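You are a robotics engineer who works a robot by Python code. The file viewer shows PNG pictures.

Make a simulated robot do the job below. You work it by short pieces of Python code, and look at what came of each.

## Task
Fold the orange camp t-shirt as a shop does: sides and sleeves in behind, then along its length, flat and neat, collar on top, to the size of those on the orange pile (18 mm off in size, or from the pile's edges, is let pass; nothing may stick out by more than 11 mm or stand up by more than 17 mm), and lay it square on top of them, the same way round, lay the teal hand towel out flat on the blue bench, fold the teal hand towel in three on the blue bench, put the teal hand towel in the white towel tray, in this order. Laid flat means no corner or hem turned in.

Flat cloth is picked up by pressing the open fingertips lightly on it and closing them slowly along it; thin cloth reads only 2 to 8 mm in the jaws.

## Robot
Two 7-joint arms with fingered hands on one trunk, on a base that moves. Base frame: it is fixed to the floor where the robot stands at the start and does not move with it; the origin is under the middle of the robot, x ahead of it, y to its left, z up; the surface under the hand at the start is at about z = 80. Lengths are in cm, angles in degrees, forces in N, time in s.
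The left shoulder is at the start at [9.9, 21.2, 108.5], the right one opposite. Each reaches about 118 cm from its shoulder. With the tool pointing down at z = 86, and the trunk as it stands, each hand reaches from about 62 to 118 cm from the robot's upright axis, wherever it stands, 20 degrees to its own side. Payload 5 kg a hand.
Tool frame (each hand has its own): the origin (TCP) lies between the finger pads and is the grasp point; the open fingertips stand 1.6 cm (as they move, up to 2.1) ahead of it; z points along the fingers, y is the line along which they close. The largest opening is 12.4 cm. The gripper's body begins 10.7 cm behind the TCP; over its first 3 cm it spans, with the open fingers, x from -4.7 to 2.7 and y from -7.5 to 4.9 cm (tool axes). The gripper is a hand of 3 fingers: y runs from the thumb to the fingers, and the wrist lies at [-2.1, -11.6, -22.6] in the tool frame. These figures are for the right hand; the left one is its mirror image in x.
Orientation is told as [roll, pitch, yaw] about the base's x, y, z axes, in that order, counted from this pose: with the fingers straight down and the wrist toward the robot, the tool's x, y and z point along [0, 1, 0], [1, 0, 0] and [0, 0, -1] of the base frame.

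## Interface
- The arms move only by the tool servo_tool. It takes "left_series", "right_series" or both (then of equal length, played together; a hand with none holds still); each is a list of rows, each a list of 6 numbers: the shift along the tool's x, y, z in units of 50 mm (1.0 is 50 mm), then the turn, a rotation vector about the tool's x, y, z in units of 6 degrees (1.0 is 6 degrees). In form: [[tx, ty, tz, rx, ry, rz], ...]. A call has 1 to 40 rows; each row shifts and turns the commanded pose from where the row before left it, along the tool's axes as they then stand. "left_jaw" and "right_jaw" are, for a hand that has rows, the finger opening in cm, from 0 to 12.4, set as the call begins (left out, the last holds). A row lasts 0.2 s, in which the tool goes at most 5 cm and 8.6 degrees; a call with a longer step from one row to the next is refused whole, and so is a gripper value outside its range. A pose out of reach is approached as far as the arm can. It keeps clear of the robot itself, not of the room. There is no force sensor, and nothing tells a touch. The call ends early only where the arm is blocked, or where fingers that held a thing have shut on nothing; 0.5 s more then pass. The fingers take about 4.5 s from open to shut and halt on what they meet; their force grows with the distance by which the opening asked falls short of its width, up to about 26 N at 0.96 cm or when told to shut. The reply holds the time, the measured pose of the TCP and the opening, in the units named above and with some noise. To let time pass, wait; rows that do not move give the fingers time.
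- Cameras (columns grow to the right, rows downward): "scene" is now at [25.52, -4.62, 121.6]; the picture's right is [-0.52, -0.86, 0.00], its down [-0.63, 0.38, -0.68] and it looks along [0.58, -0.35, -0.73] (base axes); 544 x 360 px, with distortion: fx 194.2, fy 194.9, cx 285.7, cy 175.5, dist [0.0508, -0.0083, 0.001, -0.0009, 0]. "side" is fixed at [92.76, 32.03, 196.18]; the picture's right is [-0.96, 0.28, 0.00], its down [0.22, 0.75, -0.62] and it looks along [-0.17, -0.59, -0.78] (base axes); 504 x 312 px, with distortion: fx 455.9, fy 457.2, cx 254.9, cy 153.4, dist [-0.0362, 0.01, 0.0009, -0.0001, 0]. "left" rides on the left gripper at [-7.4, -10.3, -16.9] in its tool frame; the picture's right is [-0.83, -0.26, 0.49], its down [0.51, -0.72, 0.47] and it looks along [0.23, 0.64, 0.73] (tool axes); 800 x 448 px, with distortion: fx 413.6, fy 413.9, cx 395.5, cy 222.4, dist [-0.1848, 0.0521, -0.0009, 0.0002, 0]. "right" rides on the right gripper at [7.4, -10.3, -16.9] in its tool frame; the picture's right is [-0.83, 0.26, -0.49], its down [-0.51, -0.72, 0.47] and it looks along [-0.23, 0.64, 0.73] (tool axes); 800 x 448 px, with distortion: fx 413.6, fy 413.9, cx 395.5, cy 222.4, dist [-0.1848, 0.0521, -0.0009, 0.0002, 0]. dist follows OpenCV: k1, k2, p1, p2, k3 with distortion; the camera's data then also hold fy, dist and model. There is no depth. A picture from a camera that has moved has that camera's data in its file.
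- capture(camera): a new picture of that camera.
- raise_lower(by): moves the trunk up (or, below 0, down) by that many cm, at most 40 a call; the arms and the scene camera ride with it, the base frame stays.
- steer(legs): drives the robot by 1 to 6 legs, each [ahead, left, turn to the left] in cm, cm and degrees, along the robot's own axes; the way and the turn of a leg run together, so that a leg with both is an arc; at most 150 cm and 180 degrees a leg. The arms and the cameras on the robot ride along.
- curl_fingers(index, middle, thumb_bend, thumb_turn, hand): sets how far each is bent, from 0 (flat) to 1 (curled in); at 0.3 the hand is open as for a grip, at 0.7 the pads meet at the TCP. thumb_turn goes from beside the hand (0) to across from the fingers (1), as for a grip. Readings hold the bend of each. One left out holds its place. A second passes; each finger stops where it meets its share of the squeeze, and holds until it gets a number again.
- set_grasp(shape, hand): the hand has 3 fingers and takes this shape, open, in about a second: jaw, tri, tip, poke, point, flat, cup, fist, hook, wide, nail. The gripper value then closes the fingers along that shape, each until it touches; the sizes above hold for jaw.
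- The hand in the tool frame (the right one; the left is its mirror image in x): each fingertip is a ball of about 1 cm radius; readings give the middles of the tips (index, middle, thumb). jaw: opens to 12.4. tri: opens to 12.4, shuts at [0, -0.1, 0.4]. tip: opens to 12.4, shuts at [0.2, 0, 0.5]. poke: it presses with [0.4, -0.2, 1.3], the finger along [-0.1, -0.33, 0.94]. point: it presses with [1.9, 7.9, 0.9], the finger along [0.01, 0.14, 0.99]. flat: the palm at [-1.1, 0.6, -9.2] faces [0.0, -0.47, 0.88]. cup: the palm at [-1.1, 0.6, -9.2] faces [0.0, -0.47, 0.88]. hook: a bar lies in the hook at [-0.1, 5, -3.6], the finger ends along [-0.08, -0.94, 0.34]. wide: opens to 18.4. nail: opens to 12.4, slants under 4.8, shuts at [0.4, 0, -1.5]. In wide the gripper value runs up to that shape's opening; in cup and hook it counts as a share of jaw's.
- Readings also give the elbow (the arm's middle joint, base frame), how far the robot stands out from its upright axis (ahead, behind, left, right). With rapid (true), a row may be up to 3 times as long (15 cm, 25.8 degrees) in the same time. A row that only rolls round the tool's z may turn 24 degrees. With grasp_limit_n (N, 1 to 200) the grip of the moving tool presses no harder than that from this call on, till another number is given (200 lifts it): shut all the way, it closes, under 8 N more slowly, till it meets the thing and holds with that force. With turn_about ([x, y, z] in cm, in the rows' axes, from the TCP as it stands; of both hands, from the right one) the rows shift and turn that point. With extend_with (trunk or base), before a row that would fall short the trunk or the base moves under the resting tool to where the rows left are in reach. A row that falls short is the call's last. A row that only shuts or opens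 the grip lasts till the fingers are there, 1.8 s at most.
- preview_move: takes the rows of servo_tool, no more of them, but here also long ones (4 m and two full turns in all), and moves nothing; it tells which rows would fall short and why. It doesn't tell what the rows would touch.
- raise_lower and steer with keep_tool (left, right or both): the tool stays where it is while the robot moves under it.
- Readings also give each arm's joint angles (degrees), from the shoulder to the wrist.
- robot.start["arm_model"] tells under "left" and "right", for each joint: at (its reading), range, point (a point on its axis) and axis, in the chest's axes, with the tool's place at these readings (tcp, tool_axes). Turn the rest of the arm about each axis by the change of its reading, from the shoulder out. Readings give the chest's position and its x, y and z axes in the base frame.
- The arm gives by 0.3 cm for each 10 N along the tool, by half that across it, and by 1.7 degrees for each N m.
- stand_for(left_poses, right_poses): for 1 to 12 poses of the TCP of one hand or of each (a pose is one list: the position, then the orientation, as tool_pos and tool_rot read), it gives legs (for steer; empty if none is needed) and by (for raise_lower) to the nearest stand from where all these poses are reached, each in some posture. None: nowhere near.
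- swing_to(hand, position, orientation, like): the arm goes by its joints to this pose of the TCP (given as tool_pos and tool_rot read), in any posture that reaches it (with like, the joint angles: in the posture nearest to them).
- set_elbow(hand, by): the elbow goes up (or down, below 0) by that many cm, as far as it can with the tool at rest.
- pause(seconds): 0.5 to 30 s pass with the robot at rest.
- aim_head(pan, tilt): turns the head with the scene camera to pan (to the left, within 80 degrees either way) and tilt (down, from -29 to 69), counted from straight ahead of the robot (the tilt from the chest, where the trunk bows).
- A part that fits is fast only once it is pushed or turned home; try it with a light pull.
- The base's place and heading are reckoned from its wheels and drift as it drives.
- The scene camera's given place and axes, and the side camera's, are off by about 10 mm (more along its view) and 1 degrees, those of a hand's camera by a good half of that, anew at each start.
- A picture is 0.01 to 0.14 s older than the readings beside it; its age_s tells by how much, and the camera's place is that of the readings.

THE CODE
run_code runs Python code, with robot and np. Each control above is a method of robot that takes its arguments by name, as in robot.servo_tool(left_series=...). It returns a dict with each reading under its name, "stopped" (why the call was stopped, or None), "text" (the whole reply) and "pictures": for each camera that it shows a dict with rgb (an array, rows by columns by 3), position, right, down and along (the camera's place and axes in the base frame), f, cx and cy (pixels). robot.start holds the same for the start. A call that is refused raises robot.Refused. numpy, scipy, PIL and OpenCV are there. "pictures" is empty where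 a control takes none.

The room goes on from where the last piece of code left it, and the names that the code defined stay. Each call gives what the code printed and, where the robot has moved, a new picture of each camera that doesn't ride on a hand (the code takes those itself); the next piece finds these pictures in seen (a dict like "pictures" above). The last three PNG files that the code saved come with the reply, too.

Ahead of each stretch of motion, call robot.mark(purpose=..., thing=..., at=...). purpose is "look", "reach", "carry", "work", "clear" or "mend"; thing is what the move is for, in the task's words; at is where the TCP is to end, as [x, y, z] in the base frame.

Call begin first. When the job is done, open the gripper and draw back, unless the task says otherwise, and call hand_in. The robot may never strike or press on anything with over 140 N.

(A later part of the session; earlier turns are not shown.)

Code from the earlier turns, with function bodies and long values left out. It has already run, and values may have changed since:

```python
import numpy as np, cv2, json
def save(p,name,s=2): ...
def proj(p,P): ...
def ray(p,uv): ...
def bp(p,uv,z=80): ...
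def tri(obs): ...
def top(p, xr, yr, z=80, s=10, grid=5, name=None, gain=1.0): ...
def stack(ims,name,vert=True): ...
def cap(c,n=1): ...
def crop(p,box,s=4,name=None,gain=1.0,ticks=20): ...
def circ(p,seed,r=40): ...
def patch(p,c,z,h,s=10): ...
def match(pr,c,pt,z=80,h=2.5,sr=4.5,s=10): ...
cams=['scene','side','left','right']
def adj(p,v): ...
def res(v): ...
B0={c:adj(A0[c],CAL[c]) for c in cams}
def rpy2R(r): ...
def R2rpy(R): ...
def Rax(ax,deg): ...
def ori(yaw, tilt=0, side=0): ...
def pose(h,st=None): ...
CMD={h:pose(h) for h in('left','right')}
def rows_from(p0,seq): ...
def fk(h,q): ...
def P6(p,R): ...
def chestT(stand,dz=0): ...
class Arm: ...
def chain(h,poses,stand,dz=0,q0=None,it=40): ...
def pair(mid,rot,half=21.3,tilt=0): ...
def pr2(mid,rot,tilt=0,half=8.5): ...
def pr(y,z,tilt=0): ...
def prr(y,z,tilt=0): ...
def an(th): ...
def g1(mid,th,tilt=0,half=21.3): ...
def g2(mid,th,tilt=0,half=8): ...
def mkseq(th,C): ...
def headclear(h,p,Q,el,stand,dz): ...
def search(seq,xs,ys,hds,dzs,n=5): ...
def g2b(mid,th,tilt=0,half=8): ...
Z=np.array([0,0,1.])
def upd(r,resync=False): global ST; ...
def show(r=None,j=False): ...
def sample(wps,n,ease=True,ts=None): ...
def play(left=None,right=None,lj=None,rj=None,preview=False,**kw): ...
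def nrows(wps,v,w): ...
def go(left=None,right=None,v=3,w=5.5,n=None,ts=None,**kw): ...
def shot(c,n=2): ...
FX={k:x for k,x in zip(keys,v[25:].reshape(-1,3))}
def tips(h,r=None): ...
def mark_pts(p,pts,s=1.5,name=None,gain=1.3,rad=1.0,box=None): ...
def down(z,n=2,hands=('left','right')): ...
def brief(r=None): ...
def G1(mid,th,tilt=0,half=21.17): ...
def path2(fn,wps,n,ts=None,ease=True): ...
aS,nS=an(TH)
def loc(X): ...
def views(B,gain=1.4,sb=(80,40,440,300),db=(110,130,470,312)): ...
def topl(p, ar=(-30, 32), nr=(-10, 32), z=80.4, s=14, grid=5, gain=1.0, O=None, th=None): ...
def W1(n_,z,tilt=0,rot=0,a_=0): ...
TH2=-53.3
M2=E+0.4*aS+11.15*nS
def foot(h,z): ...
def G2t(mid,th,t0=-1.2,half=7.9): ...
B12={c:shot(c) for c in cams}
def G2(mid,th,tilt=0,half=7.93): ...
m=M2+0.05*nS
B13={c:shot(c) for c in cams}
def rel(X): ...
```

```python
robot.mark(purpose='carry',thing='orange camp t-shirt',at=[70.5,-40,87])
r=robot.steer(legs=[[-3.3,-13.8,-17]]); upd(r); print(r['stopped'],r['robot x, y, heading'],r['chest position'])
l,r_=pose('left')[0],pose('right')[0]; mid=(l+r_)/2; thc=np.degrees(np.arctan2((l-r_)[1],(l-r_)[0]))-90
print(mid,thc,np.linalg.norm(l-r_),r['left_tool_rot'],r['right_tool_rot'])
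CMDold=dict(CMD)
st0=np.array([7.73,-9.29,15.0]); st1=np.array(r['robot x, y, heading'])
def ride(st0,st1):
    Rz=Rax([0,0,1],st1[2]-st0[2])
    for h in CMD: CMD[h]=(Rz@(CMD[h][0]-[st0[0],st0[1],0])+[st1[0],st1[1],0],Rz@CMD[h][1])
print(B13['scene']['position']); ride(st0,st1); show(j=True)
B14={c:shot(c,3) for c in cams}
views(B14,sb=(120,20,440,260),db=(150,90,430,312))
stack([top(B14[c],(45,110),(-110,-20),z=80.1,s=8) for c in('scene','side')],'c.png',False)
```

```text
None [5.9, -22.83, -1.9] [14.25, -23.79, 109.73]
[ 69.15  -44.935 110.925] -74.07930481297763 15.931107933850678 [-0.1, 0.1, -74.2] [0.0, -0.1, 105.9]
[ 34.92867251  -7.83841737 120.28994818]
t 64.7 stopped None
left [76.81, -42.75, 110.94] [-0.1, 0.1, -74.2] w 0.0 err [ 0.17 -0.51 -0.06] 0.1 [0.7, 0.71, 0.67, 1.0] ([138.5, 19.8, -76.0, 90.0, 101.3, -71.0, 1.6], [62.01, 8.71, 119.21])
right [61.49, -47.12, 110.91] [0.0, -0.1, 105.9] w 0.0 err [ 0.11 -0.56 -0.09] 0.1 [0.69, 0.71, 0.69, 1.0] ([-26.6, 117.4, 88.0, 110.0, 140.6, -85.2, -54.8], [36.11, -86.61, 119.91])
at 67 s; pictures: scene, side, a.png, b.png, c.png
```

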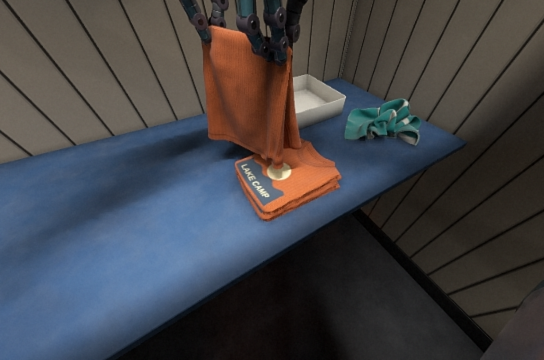

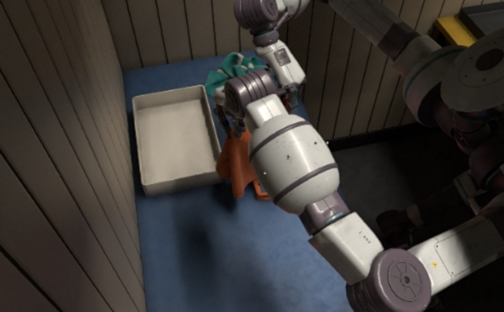

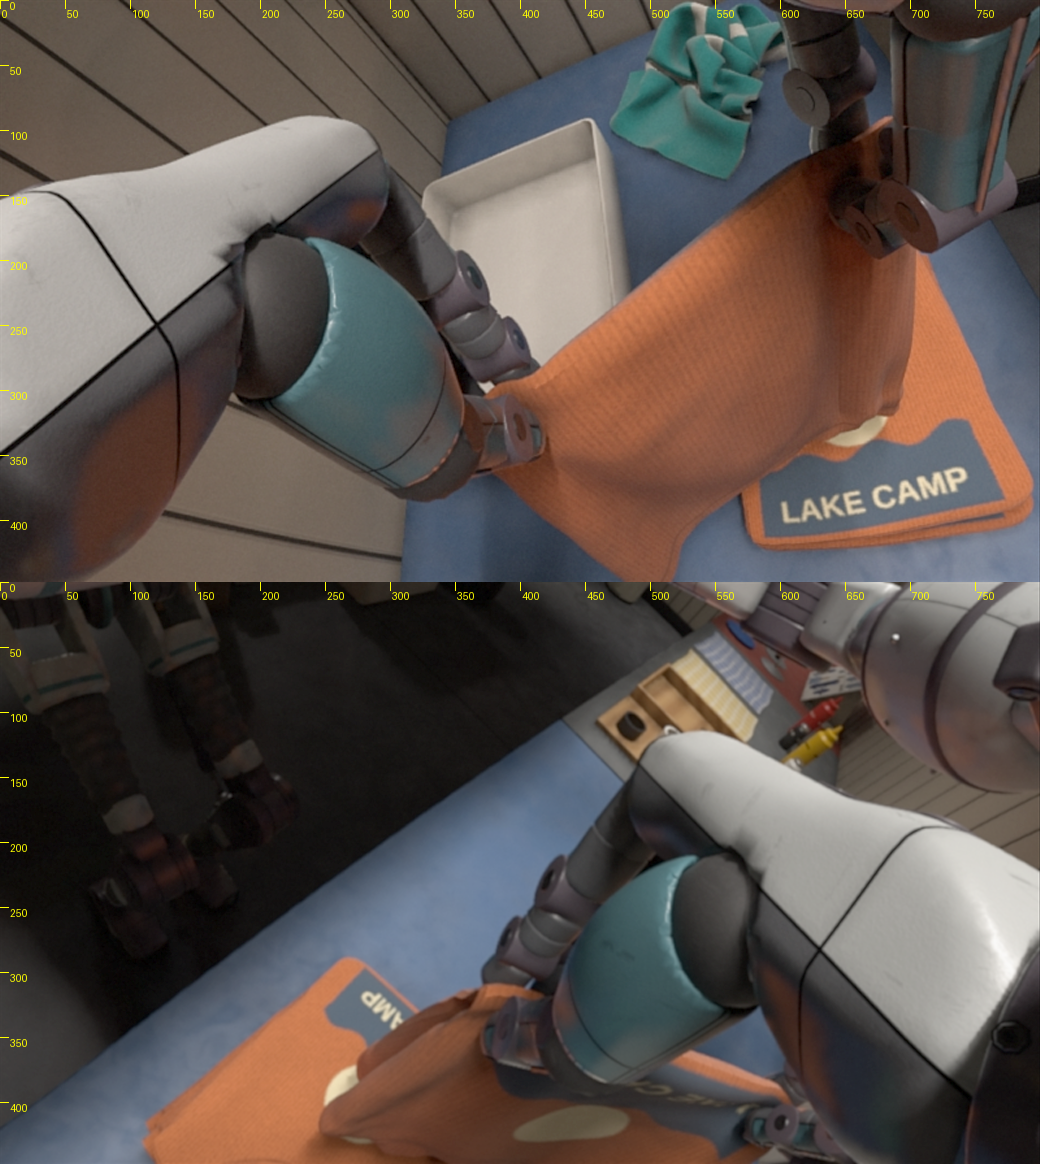

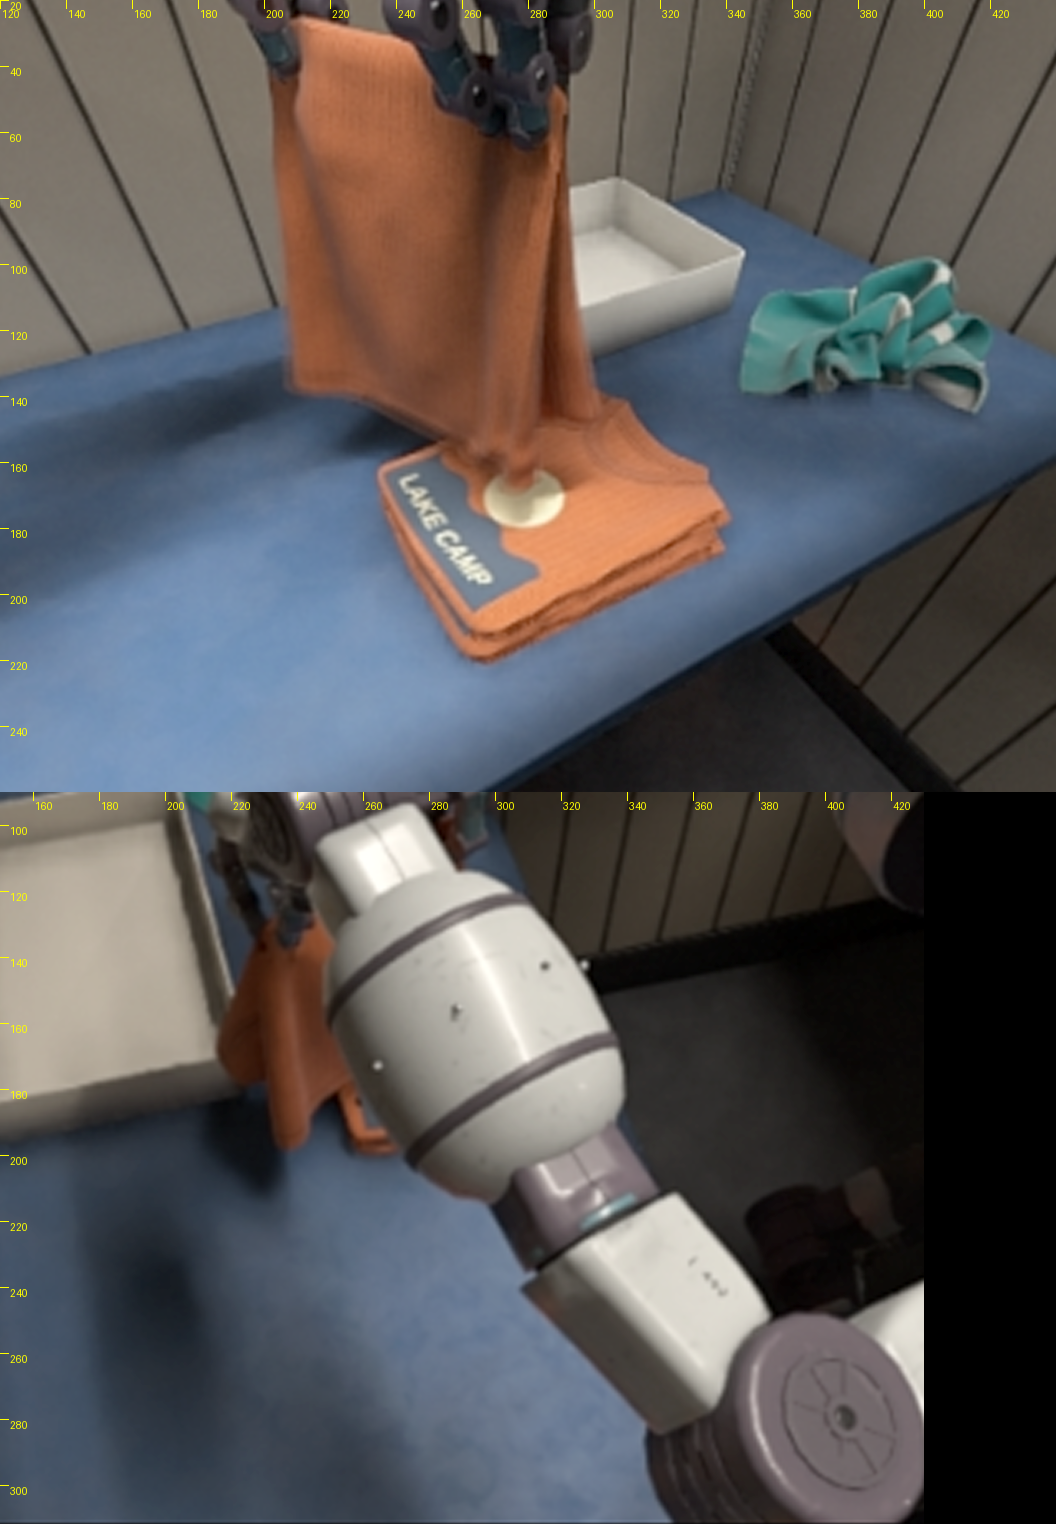

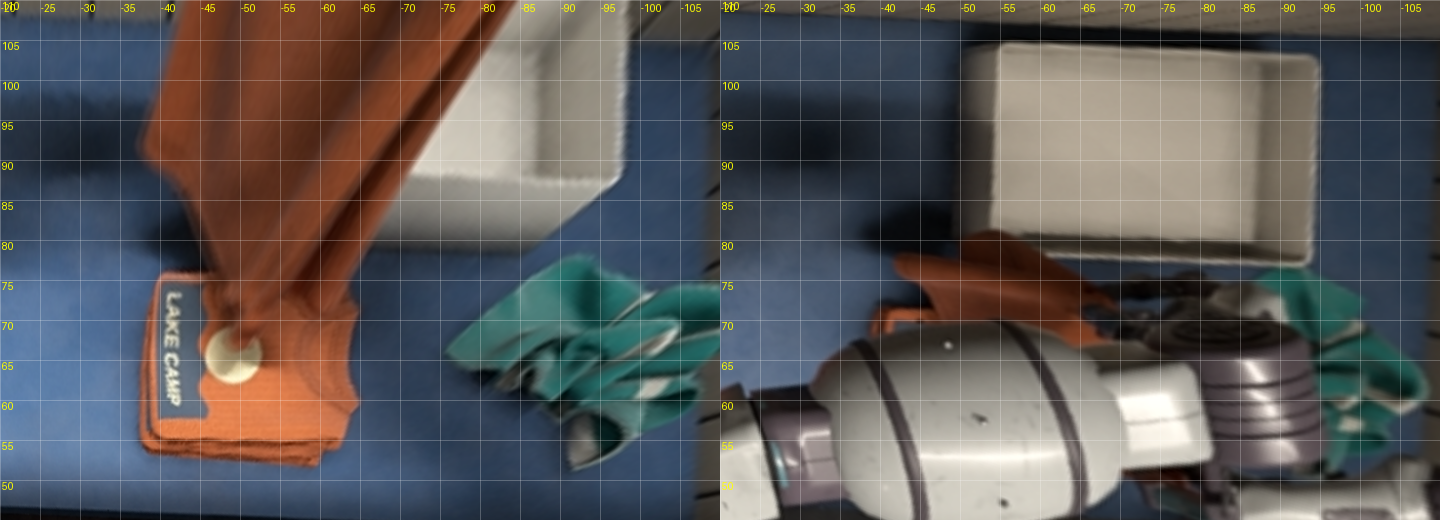

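```python
Rz=Rax([0,0,1],-16.9)
CMD['left']=(pose('left')[0]-Rz@[0.14,-0.04,0.0],ori(-74.2)); CMD['right']=(pose('right')[0]-Rz@[0.15,-0.08,-0.1],ori(105.8))
print(CMD['left'][0],CMD['right'][0],np.linalg.norm(CMD['left'][0]-CMD['right'][0]))
B15={c:shot(c,1) for c in cams}
stack([top(B15[c],(48,78),(-67,-33),z=83.9,s=14,grid=2) for c in('scene','left','right')],'a.png',False)
for k,z in(('ppBR',83.9),('ppTR',83.95)):
    for c in('scene','left','right'):
        uv,mx,q=match(B0['right'],FX[k][:2],B15[c],z,h=1.5,sr=2); print(k,c,round(mx,2),(q-FX[k])[:2].round(2))
for k,o in {'hemFar':[('scene',(206.5,138)),('side',(237.5,198))]}.items():
    X,e=tri([(B15[c],uv) for c,uv in o]); print(k,rel(X),e)
stack([crop(B15['scene'],(180,10,350,230),4,gain=1.3),crop(B15['side'],(190,100,300,220),7,gain=1.5)],'b.png',False)
crop(B15['left'],(440,0,640,160),6,'c.png',gain=1.3)
```

```text
[ 76.68767419 -42.67102915 110.94      ] [ 61.36973414 -46.99984958 111.01      ] 15.918004701374294
ppBR scene 0.8 [-0.9  1.5]
ppBR left 0.75 [0.2 1.2]
ppBR right 0.97 [ 0.5 -0.4]
ppTR scene 0.99 [0.  0.3]
ppTR left 1.0 [-0.1  0.3]
ppTR right 1.0 [ 0.5 -0.1]
hemFar [ -6.3  11.8 -21.8] [0.4, 0.4]
at 67 s; pictures: a.png, b.png, c.png
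```

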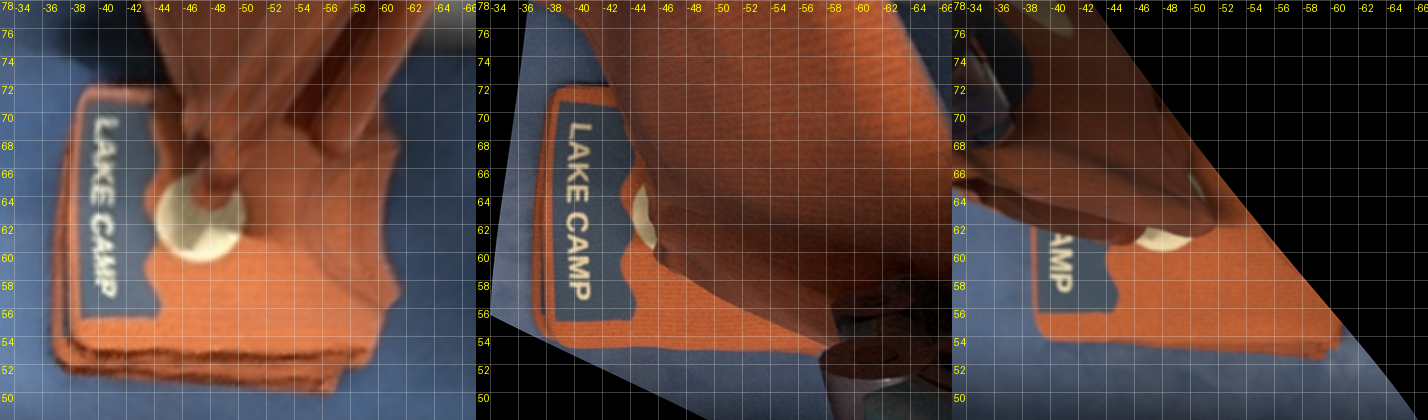

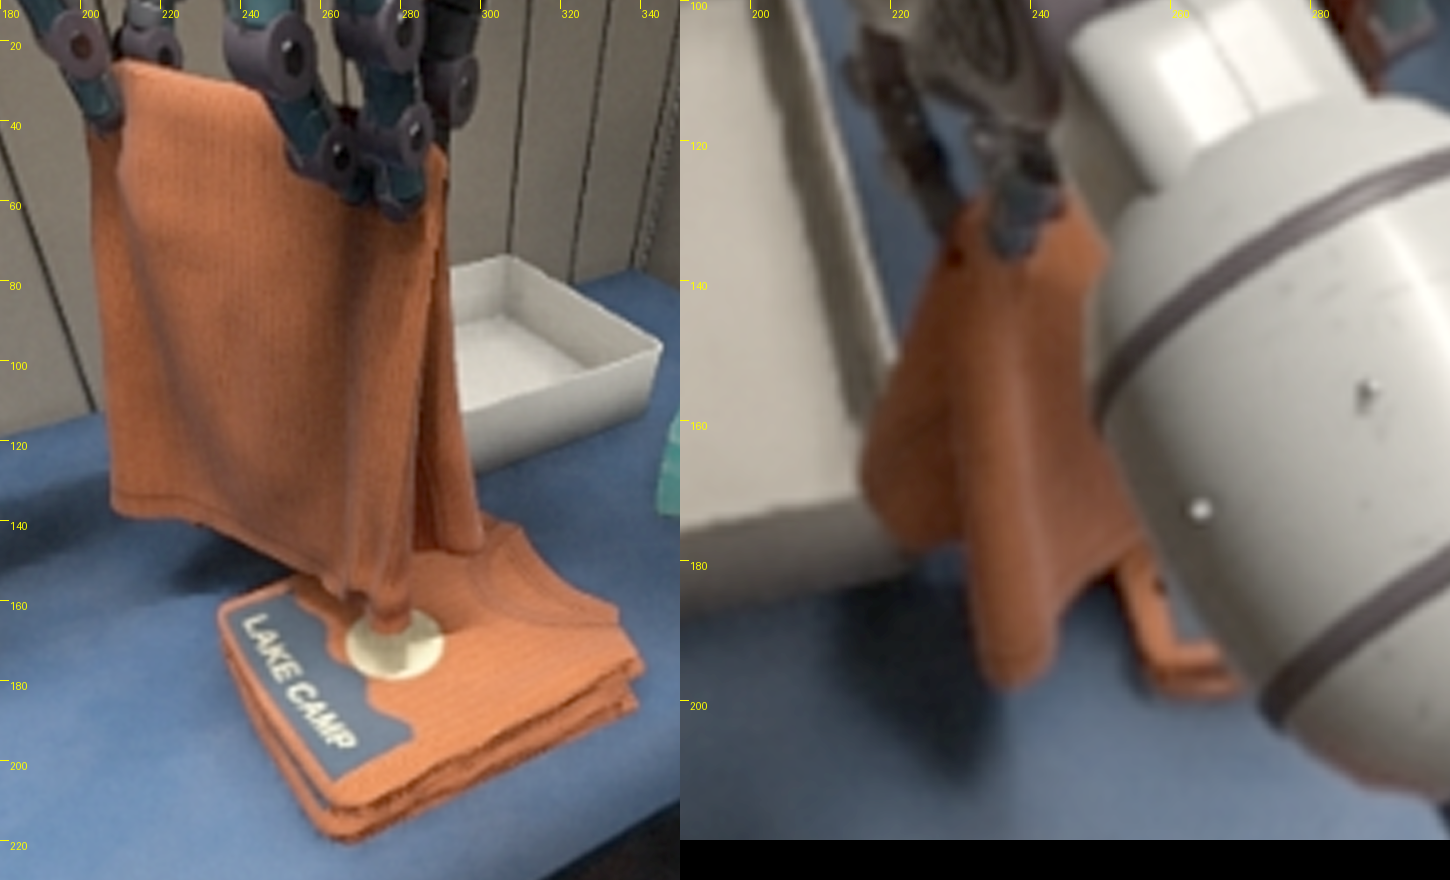

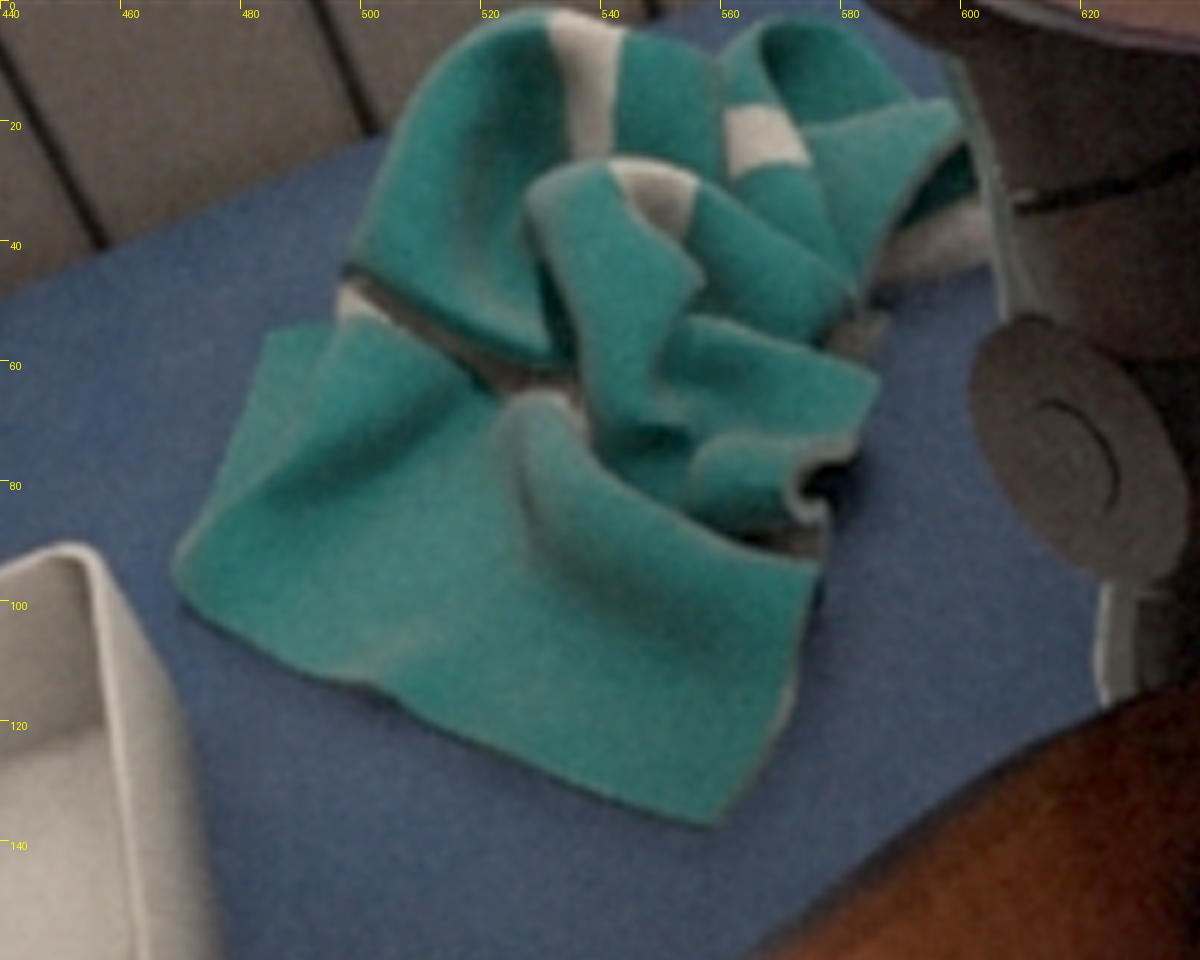

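```python
l,r_=CMD['left'][0],CMD['right'][0]; mid=(l+r_)/2
def G2(mid,th,tilt=0,half=7.96):
    a,n=an(th); mid=np.array(mid,float); return (mid+half*n,ori(th,-tilt)),(mid-half*n,ori(180+th,tilt))
pa=path2(G2,[[mid[0],mid[1],111,-74.2,0],[63.8,-55,111.5,-84,8],[62.5,-68.5,110.5,-90,20]],16,ts=[0,1,2])
pb=path2(G2,[[62.5,-68.5,110.5,-90,20],[62.5,-67.5,106,-90,22],[62.5,-56,98.5,-90,25],[62.5,-44.5,91,-90,26]],20,ts=[0,0.7,2.1,3.5])
pc=path2(G2,[[62.5,-44.5,91,-90,26],[62.5,-39.5,87,-90,26]],3)
r=play(left=pa['left']+pb['left']+pc['left'],right=pa['right']+pb['right']+pc['right'],preview=True)
if 'every row' in r['text']:
    r=play(**pa); show(j=True); robot.pause(seconds=0.8)
    B16={c:shot(c,1) for c in cams}
    views(B16,sb=(200,20,480,260),db=(150,40,430,220))
```

```text
every row is in reach
left fingertips at the last pose, as now bent (base frame): [[69.8, -40.2, 86.8], [72.3, -40.1, 86.9], [70.6, -38.3, 86.0]]
right fingertips at the last pose, as now bent (base frame): [[53.9, -39.4, 86.3], [56.1, -39.2, 86.2], [54.9, -41.4, 87.2]]
t 71.3 stopped None
left [70.59, -68.62, 110.58] [0.0, -20.1, -90.0] w 0.0 err [ 0.13 -0.12  0.08] 0.1 [0.69, 0.71, 0.68, 1.0] ([131.0, -1.5, -71.5, 78.3, 98.5, -52.3, -8.5], [64.0, -8.99, 113.4])
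right [54.8, -68.56, 110.41] [0.1, 19.7, 90.3] w 0.0 err [ 0.26 -0.06 -0.09] 0.4 [0.7, 0.71, 0.69, 1.0] ([-17.6, 99.9, 85.9, 113.3, 124.1, -105.4, -49.6], [23.08, -91.81, 115.11])
at 75 s; pictures: scene, side, a.png, b.png
```

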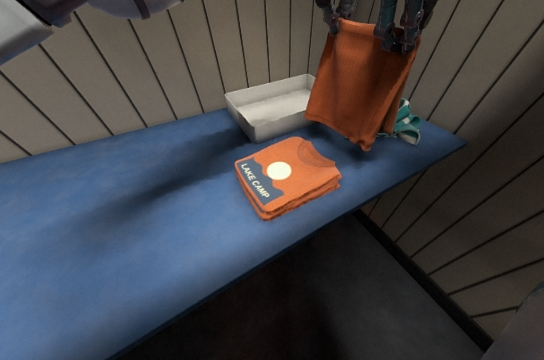

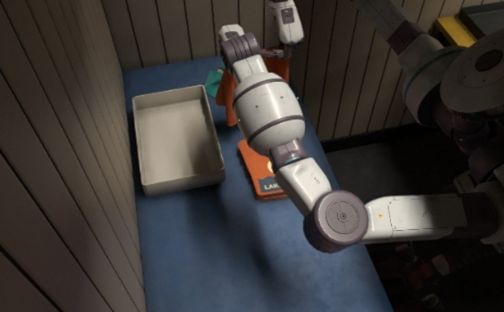

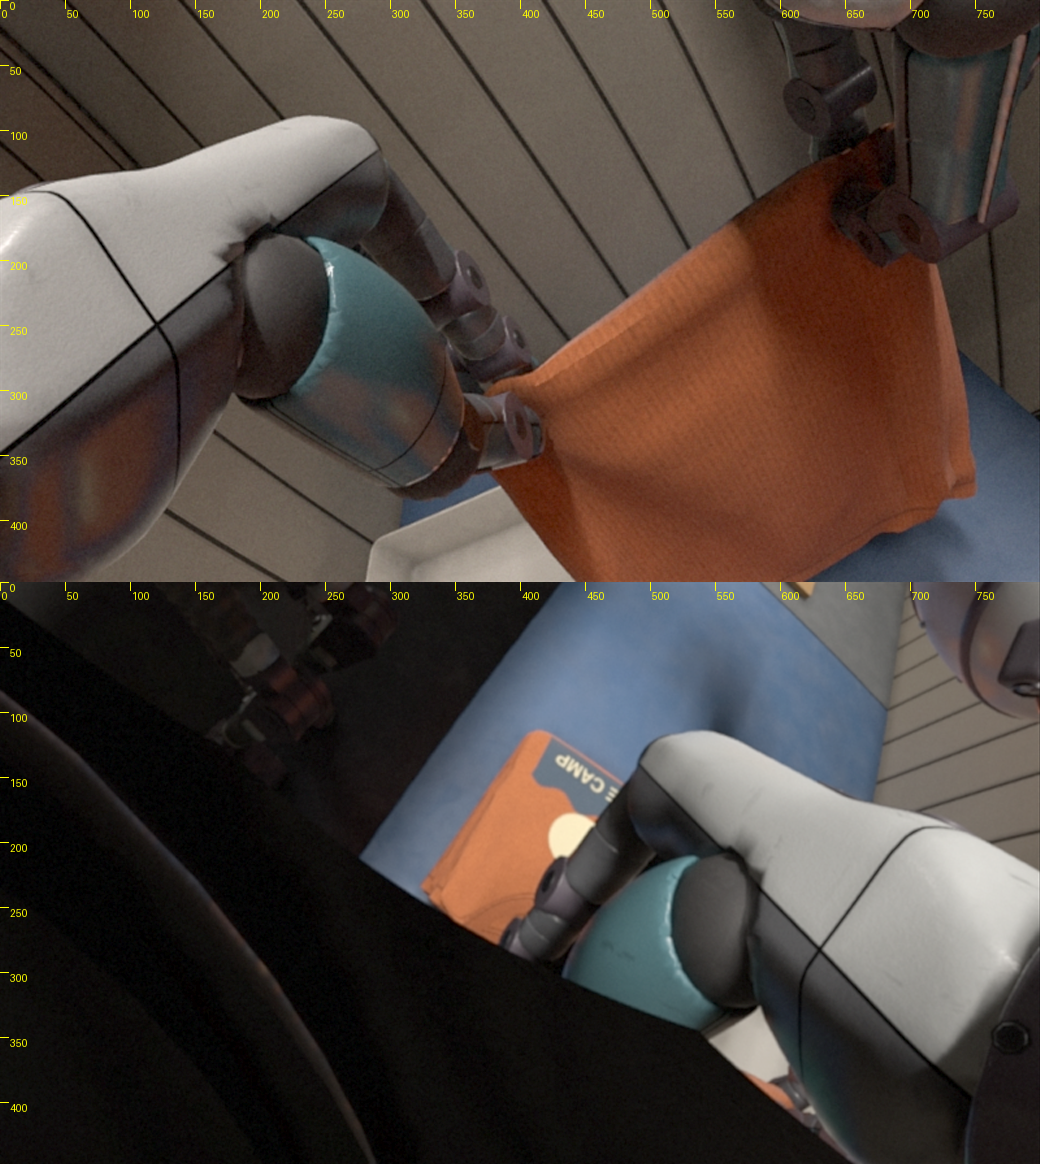

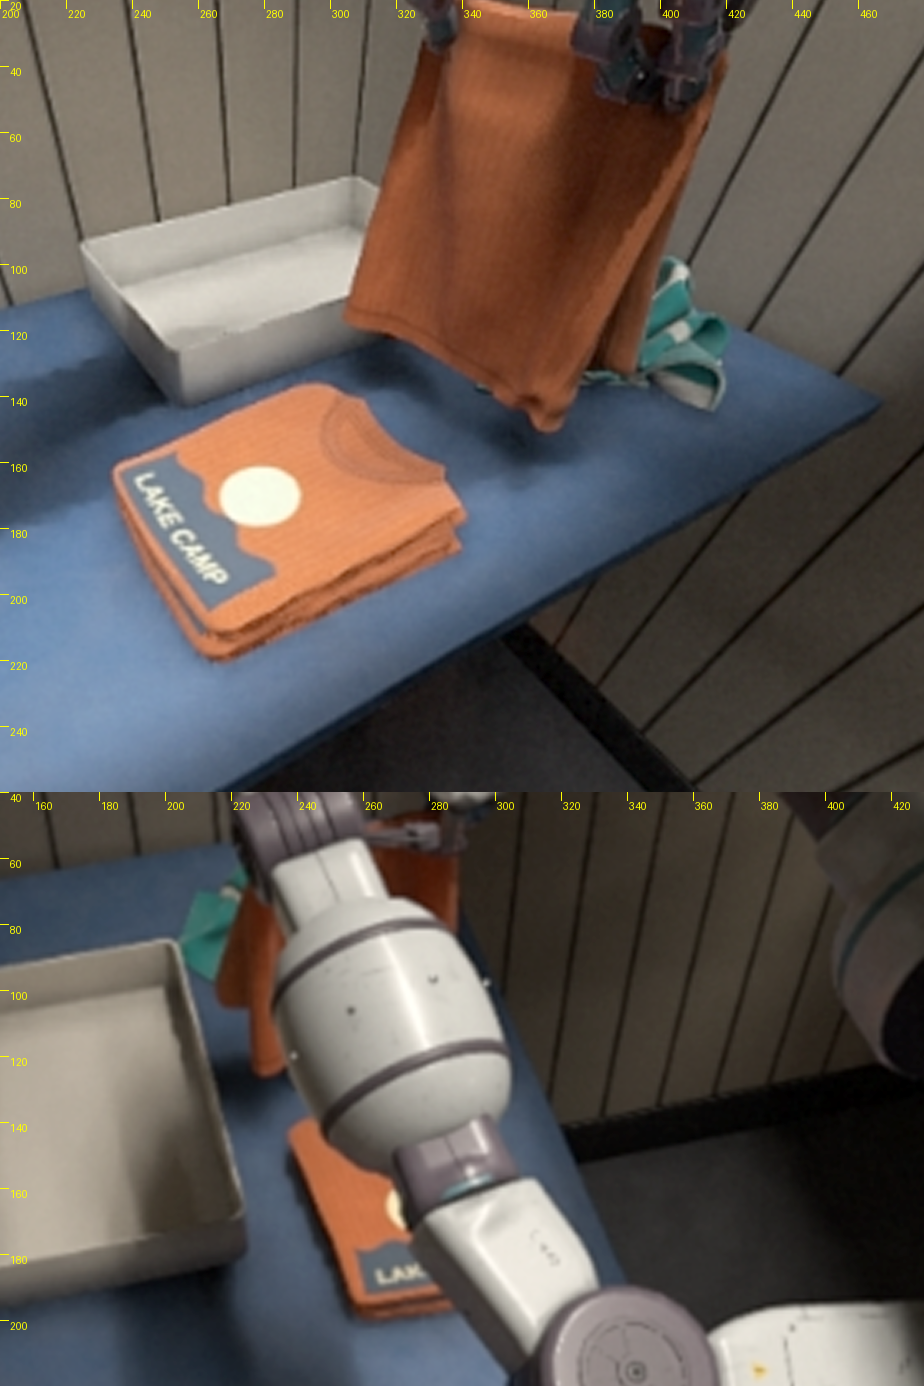

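```python
for k,o in {'hemFar':[('scene',(305,118)),('side',(230,126))],'hemNear':[('scene',(366.5,151)),('left',(746,381))],'flapc':[('scene',(355,142)),('left',(688,410))]}.items():
    X,e=tri([(B16[c],uv) for c,uv in o]); print(k,rel(X),X.round(1),e)
print([bp(B16['scene'],(390,133),z).round(1) for z in(88,89,90)],[bp(B16['side'],(218,104),z).round(1) for z in(88,90)])
```

```text
hemFar [ -4.6  11.2 -22.8] [ 73.7 -63.9  87.7] [0.05, 0.05]
hemNear [ -0.4  -9.  -23.6] [ 53.5 -68.1  86.9] [0.31, 0.31]
flapc [  0.   -4.4 -24. ] [ 58.1 -68.5  86.5] [0.6, 0.6]
[array([[ 54.3, -78.2,  88. ]]), array([[ 53.6, -76.7,  89. ]]), array([[ 52.9, -75.2,  90. ]])] [array([[ 75.1, -74.3,  88. ]]), array([[ 75.5, -72.4,  90. ]])]
at 75 s; pictures: none, as the robot has not moved
```

```python
pb=path2(G2,[[62.5,-68.5,110.5,-90,20],[61.8,-66.5,106,-90,22],[62.0,-55.5,98.5,-90,25],[62.4,-44.5,91,-90,26]],22,ts=[0,0.7,2.1,3.5])
r=play(**pb); show(j=True)
B17={c:shot(c,2) for c in cams}
views(B17,sb=(180,60,420,260),db=(150,90,430,250))
```

```text
t 84.0 stopped None
left [70.52, -44.54, 91.05] [-0.1, -25.9, -89.8] w 0.0 err [ 0.16 -0.04  0.05] 0.2 [0.69, 0.71, 0.68, 1.0] ([109.8, 30.1, -72.7, 107.9, 97.2, -41.8, -19.9], [59.0, 16.89, 97.4])
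right [54.68, -44.51, 90.88] [0.1, 25.7, 89.9] w 0.0 err [ 0.24 -0.01 -0.12] 0.3 [0.7, 0.71, 0.69, 1.0] ([-31.4, 119.7, 76.6, 134.4, 106.0, -76.1, -20.0], [38.72, -85.61, 117.91])
at 84 s; pictures: scene, side, a.png, b.png
```

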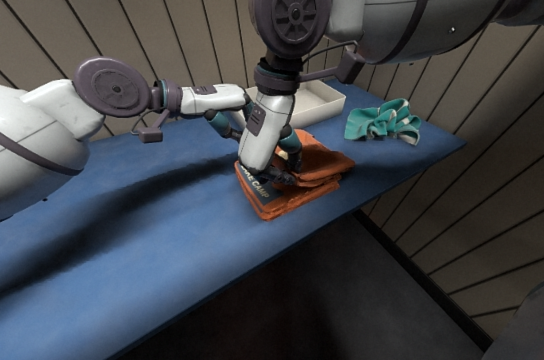

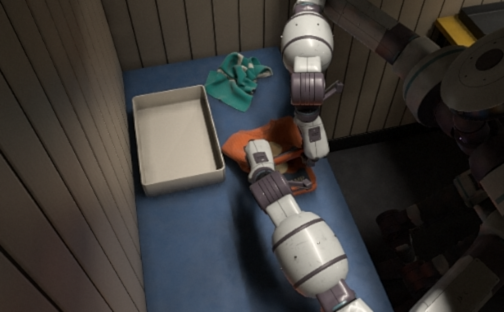

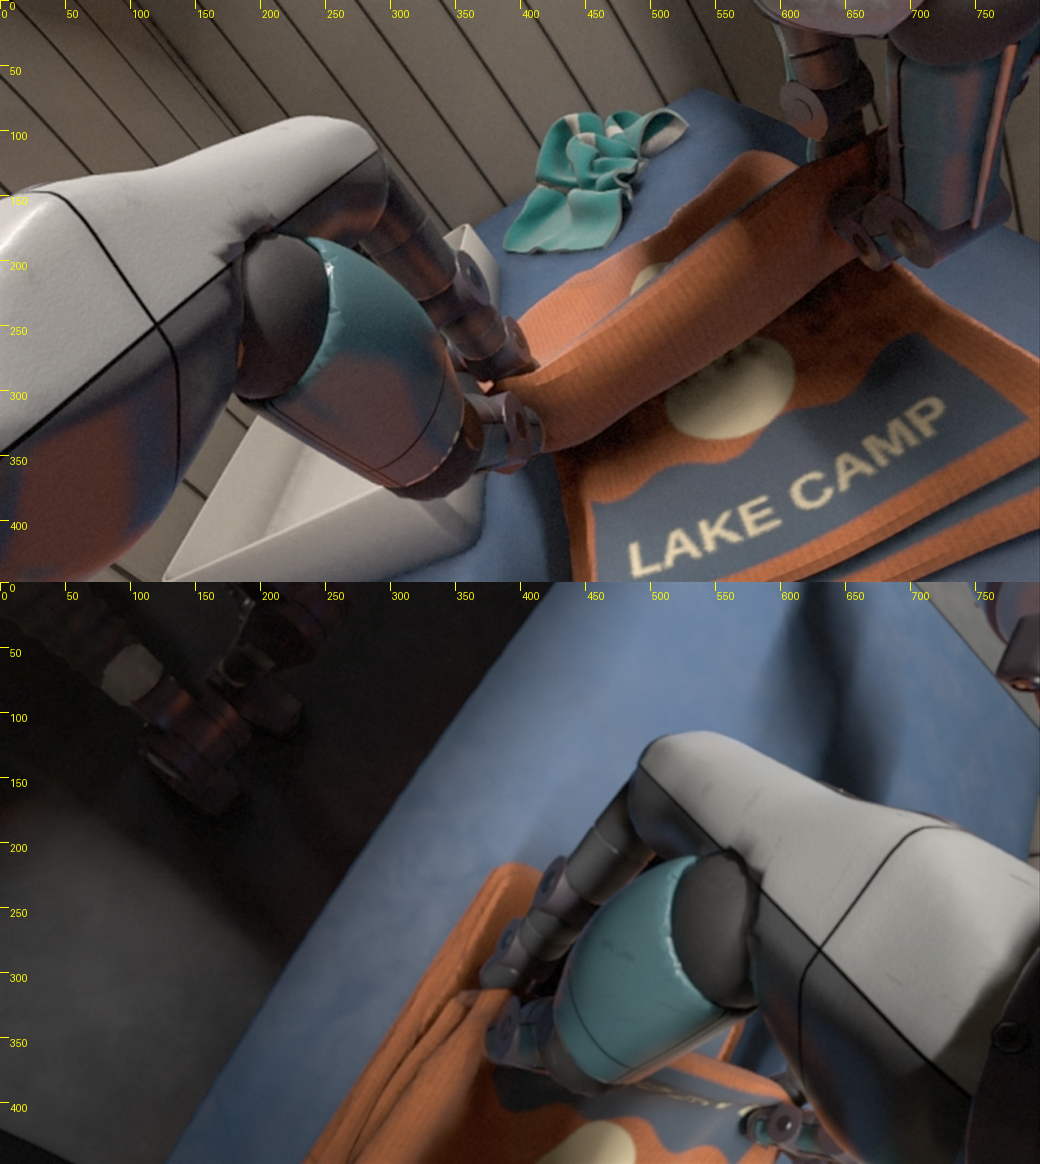

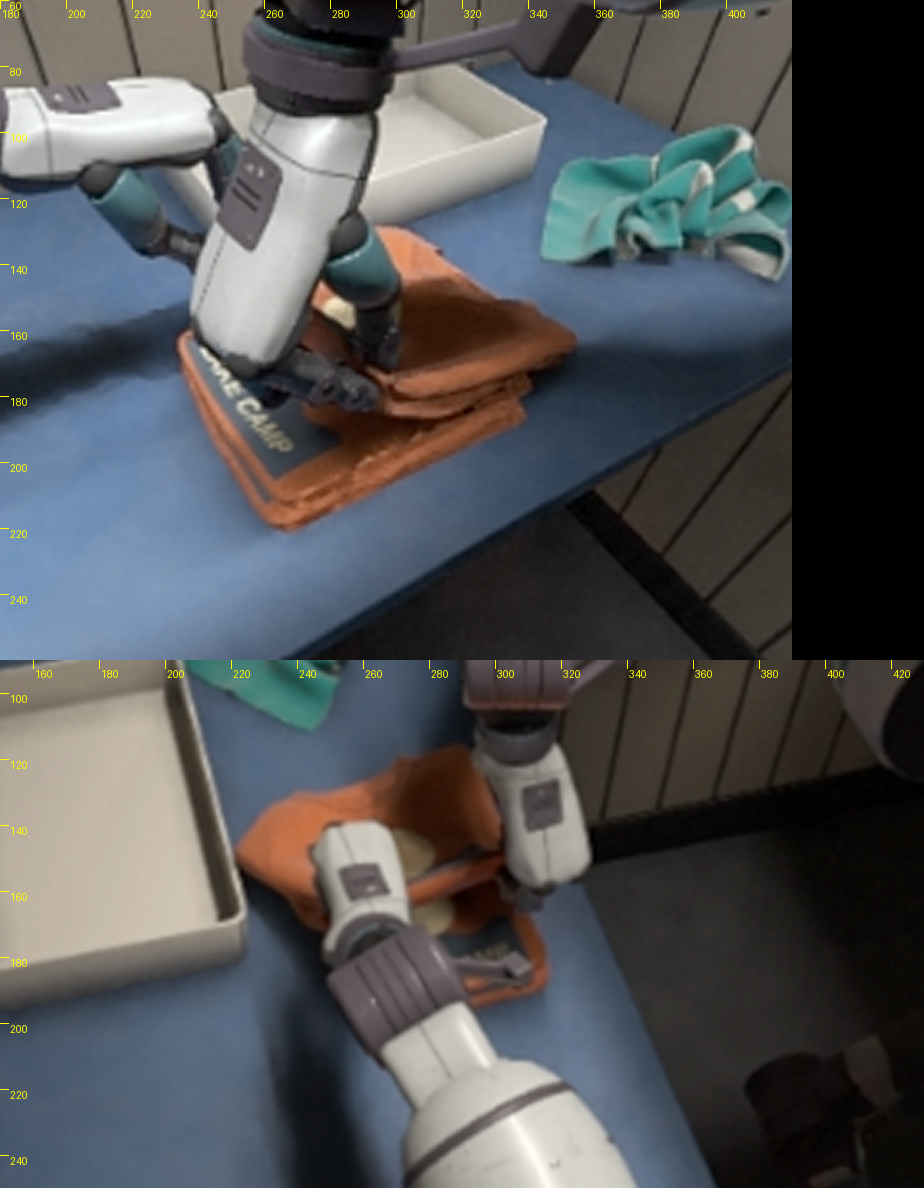

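```python
B17={c:shot(c,4) for c in cams}
stack([crop(B17['side'],(205,100,335,210),7,gain=1.5),crop(B16['side'],(205,100,335,210),7,gain=1.5)],'a.png',False)
stack([crop(B17['scene'],(225,115,365,230),7,gain=1.5),crop(B16['scene'],(225,115,365,230),7,gain=1.5)],'b.png',False)
stack([top(B17[c],(48,82),(-70,-33),z=83.9,s=14,grid=2,gain=1.4) for c in('scene','left','side')],'c.png',False)
```

```text
at 84 s; pictures: a.png, b.png, c.png
```

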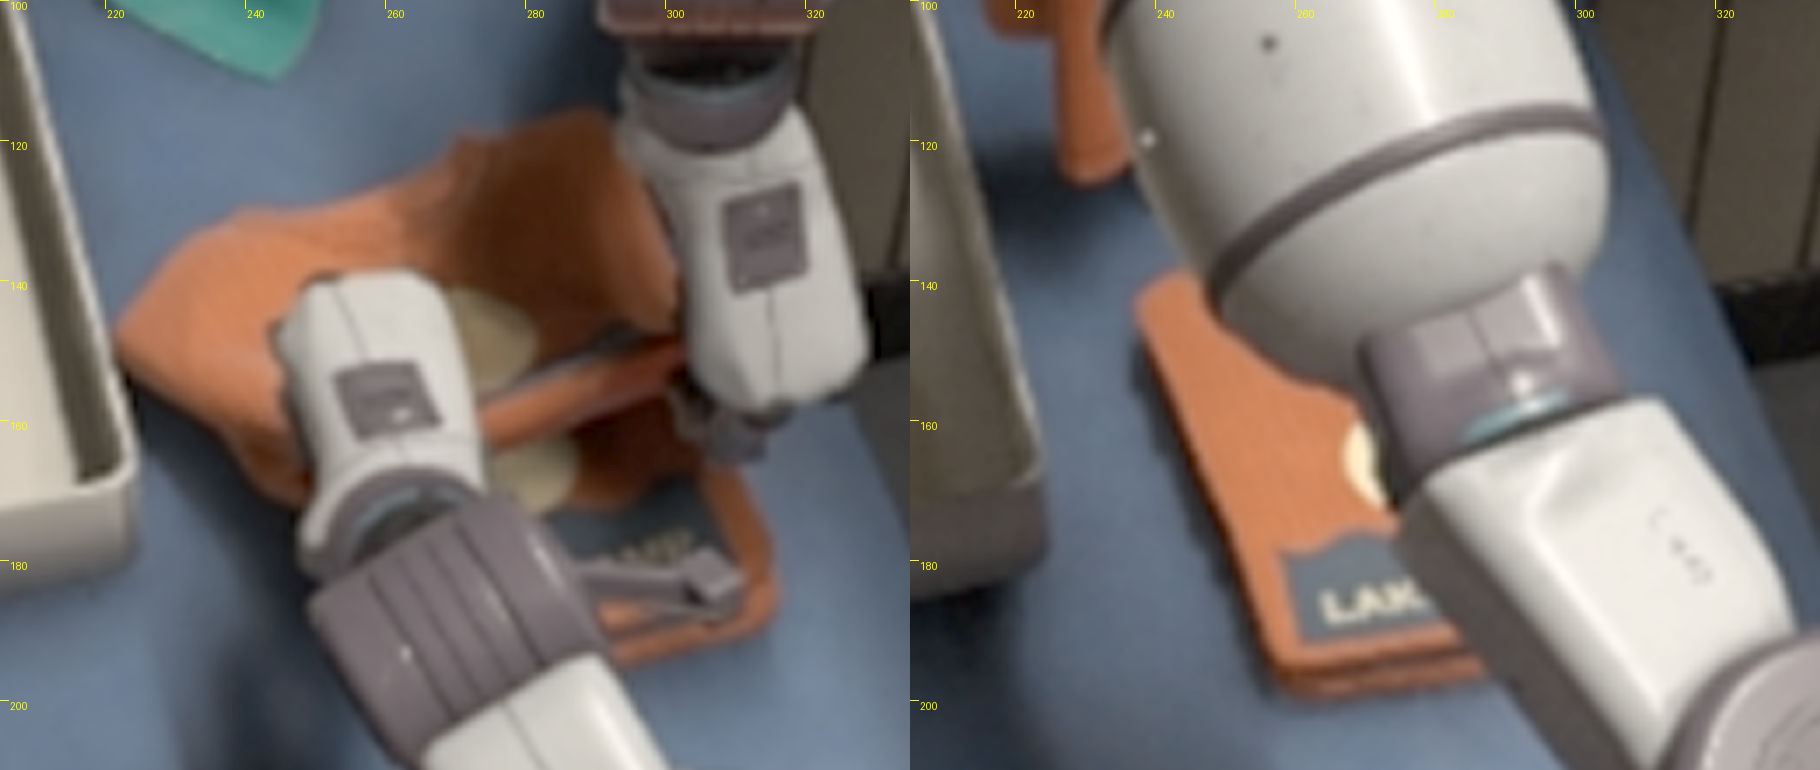

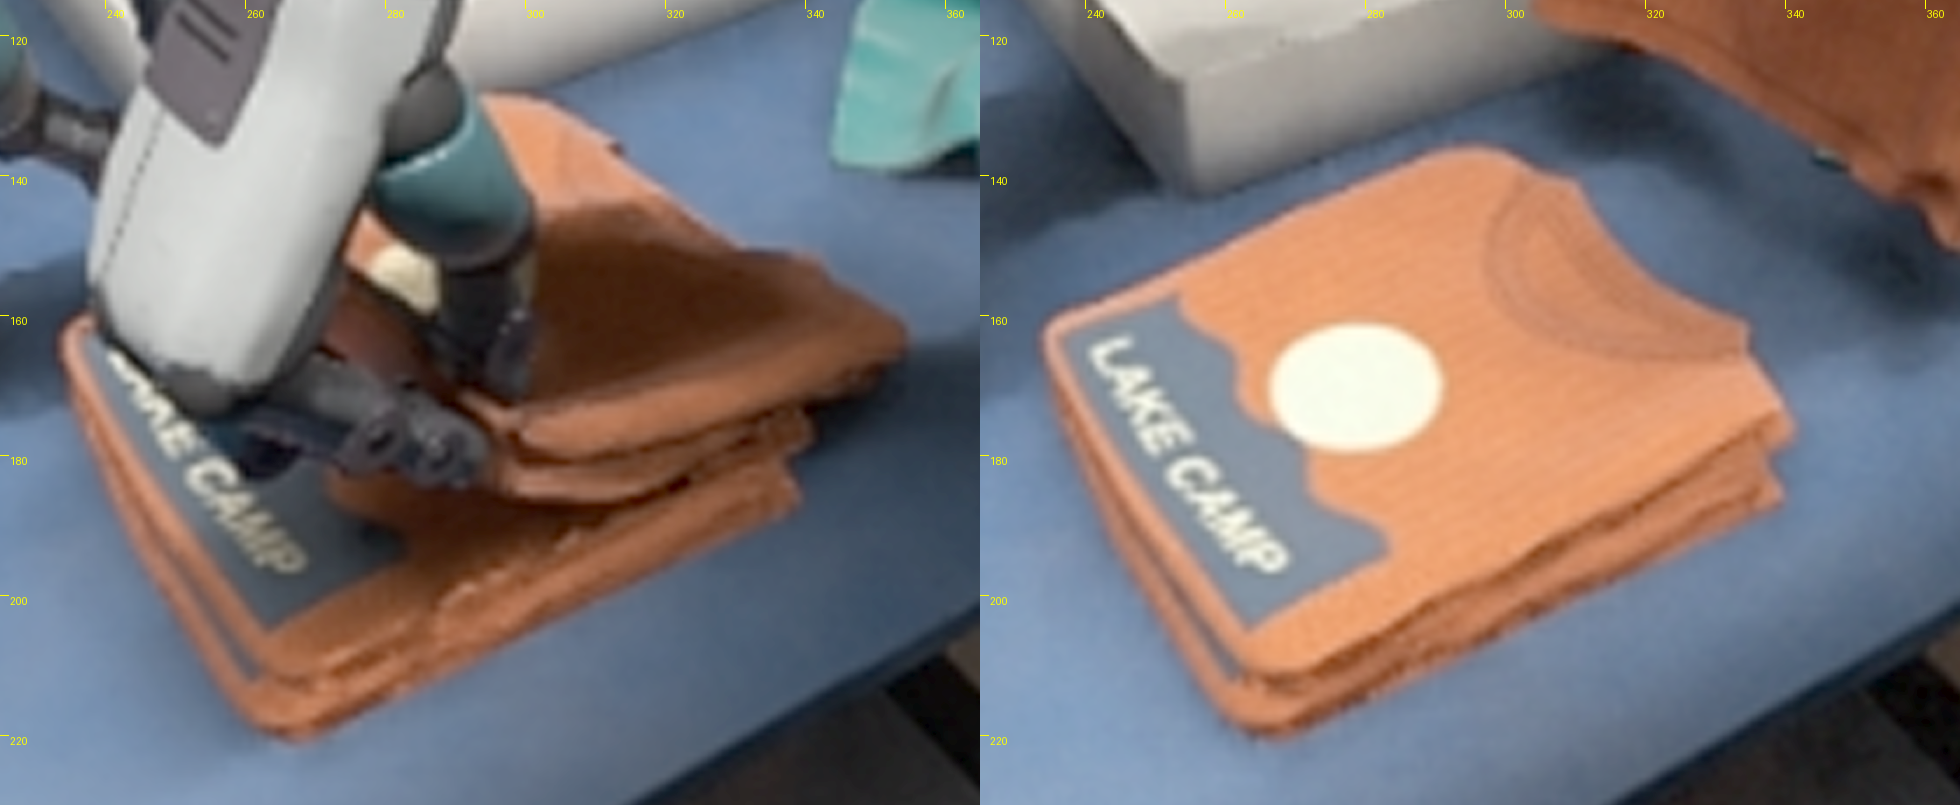

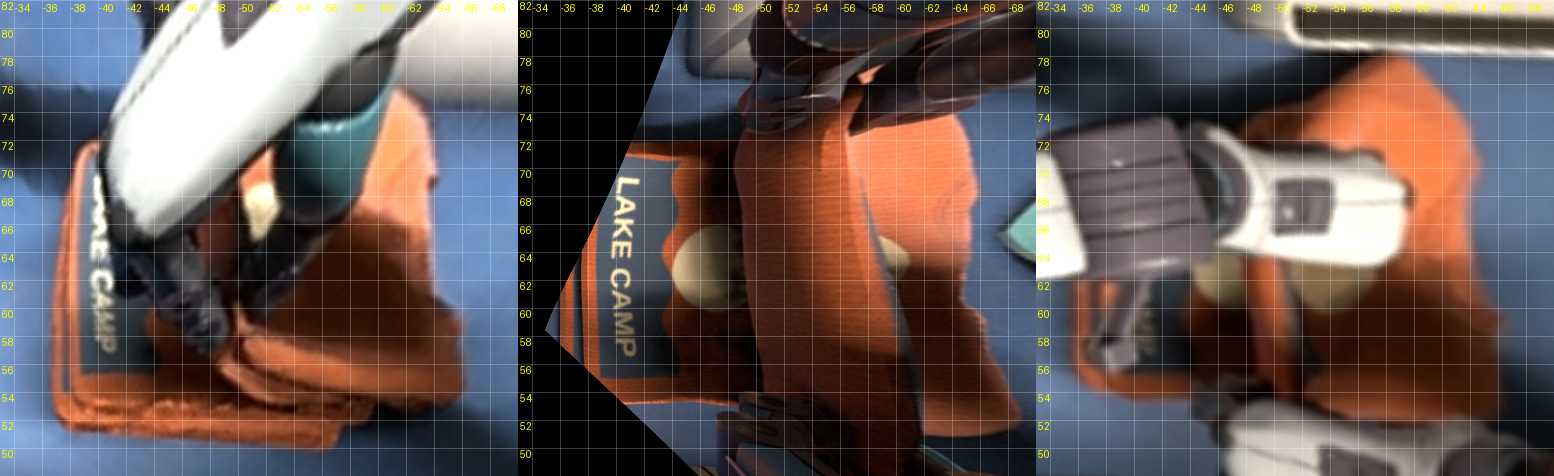

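```python
r=play(**path2(G2,[[62.4,-44.5,91,-90,26],[62.2,-39.6,86.7,-90,28]],7)); show()
B18={c:shot(c,2) for c in cams}
views(B18,sb=(180,90,400,250),db=(180,90,400,230))
```

```text
t 86.1 stopped None
left [70.23, -39.68, 86.86] [0.0, -27.8, -90.2] w 0.0 err [ 0.07 -0.08  0.16] 0.3 [0.69, 0.71, 0.68, 1.0] 
right [54.41, -39.61, 86.6] [-0.3, 27.9, 90.1] w 0.0 err [ 0.17 -0.01 -0.1 ] 0.4 [0.7, 0.71, 0.69, 1.0]
at 88 s; pictures: scene, side, a.png, b.png
```

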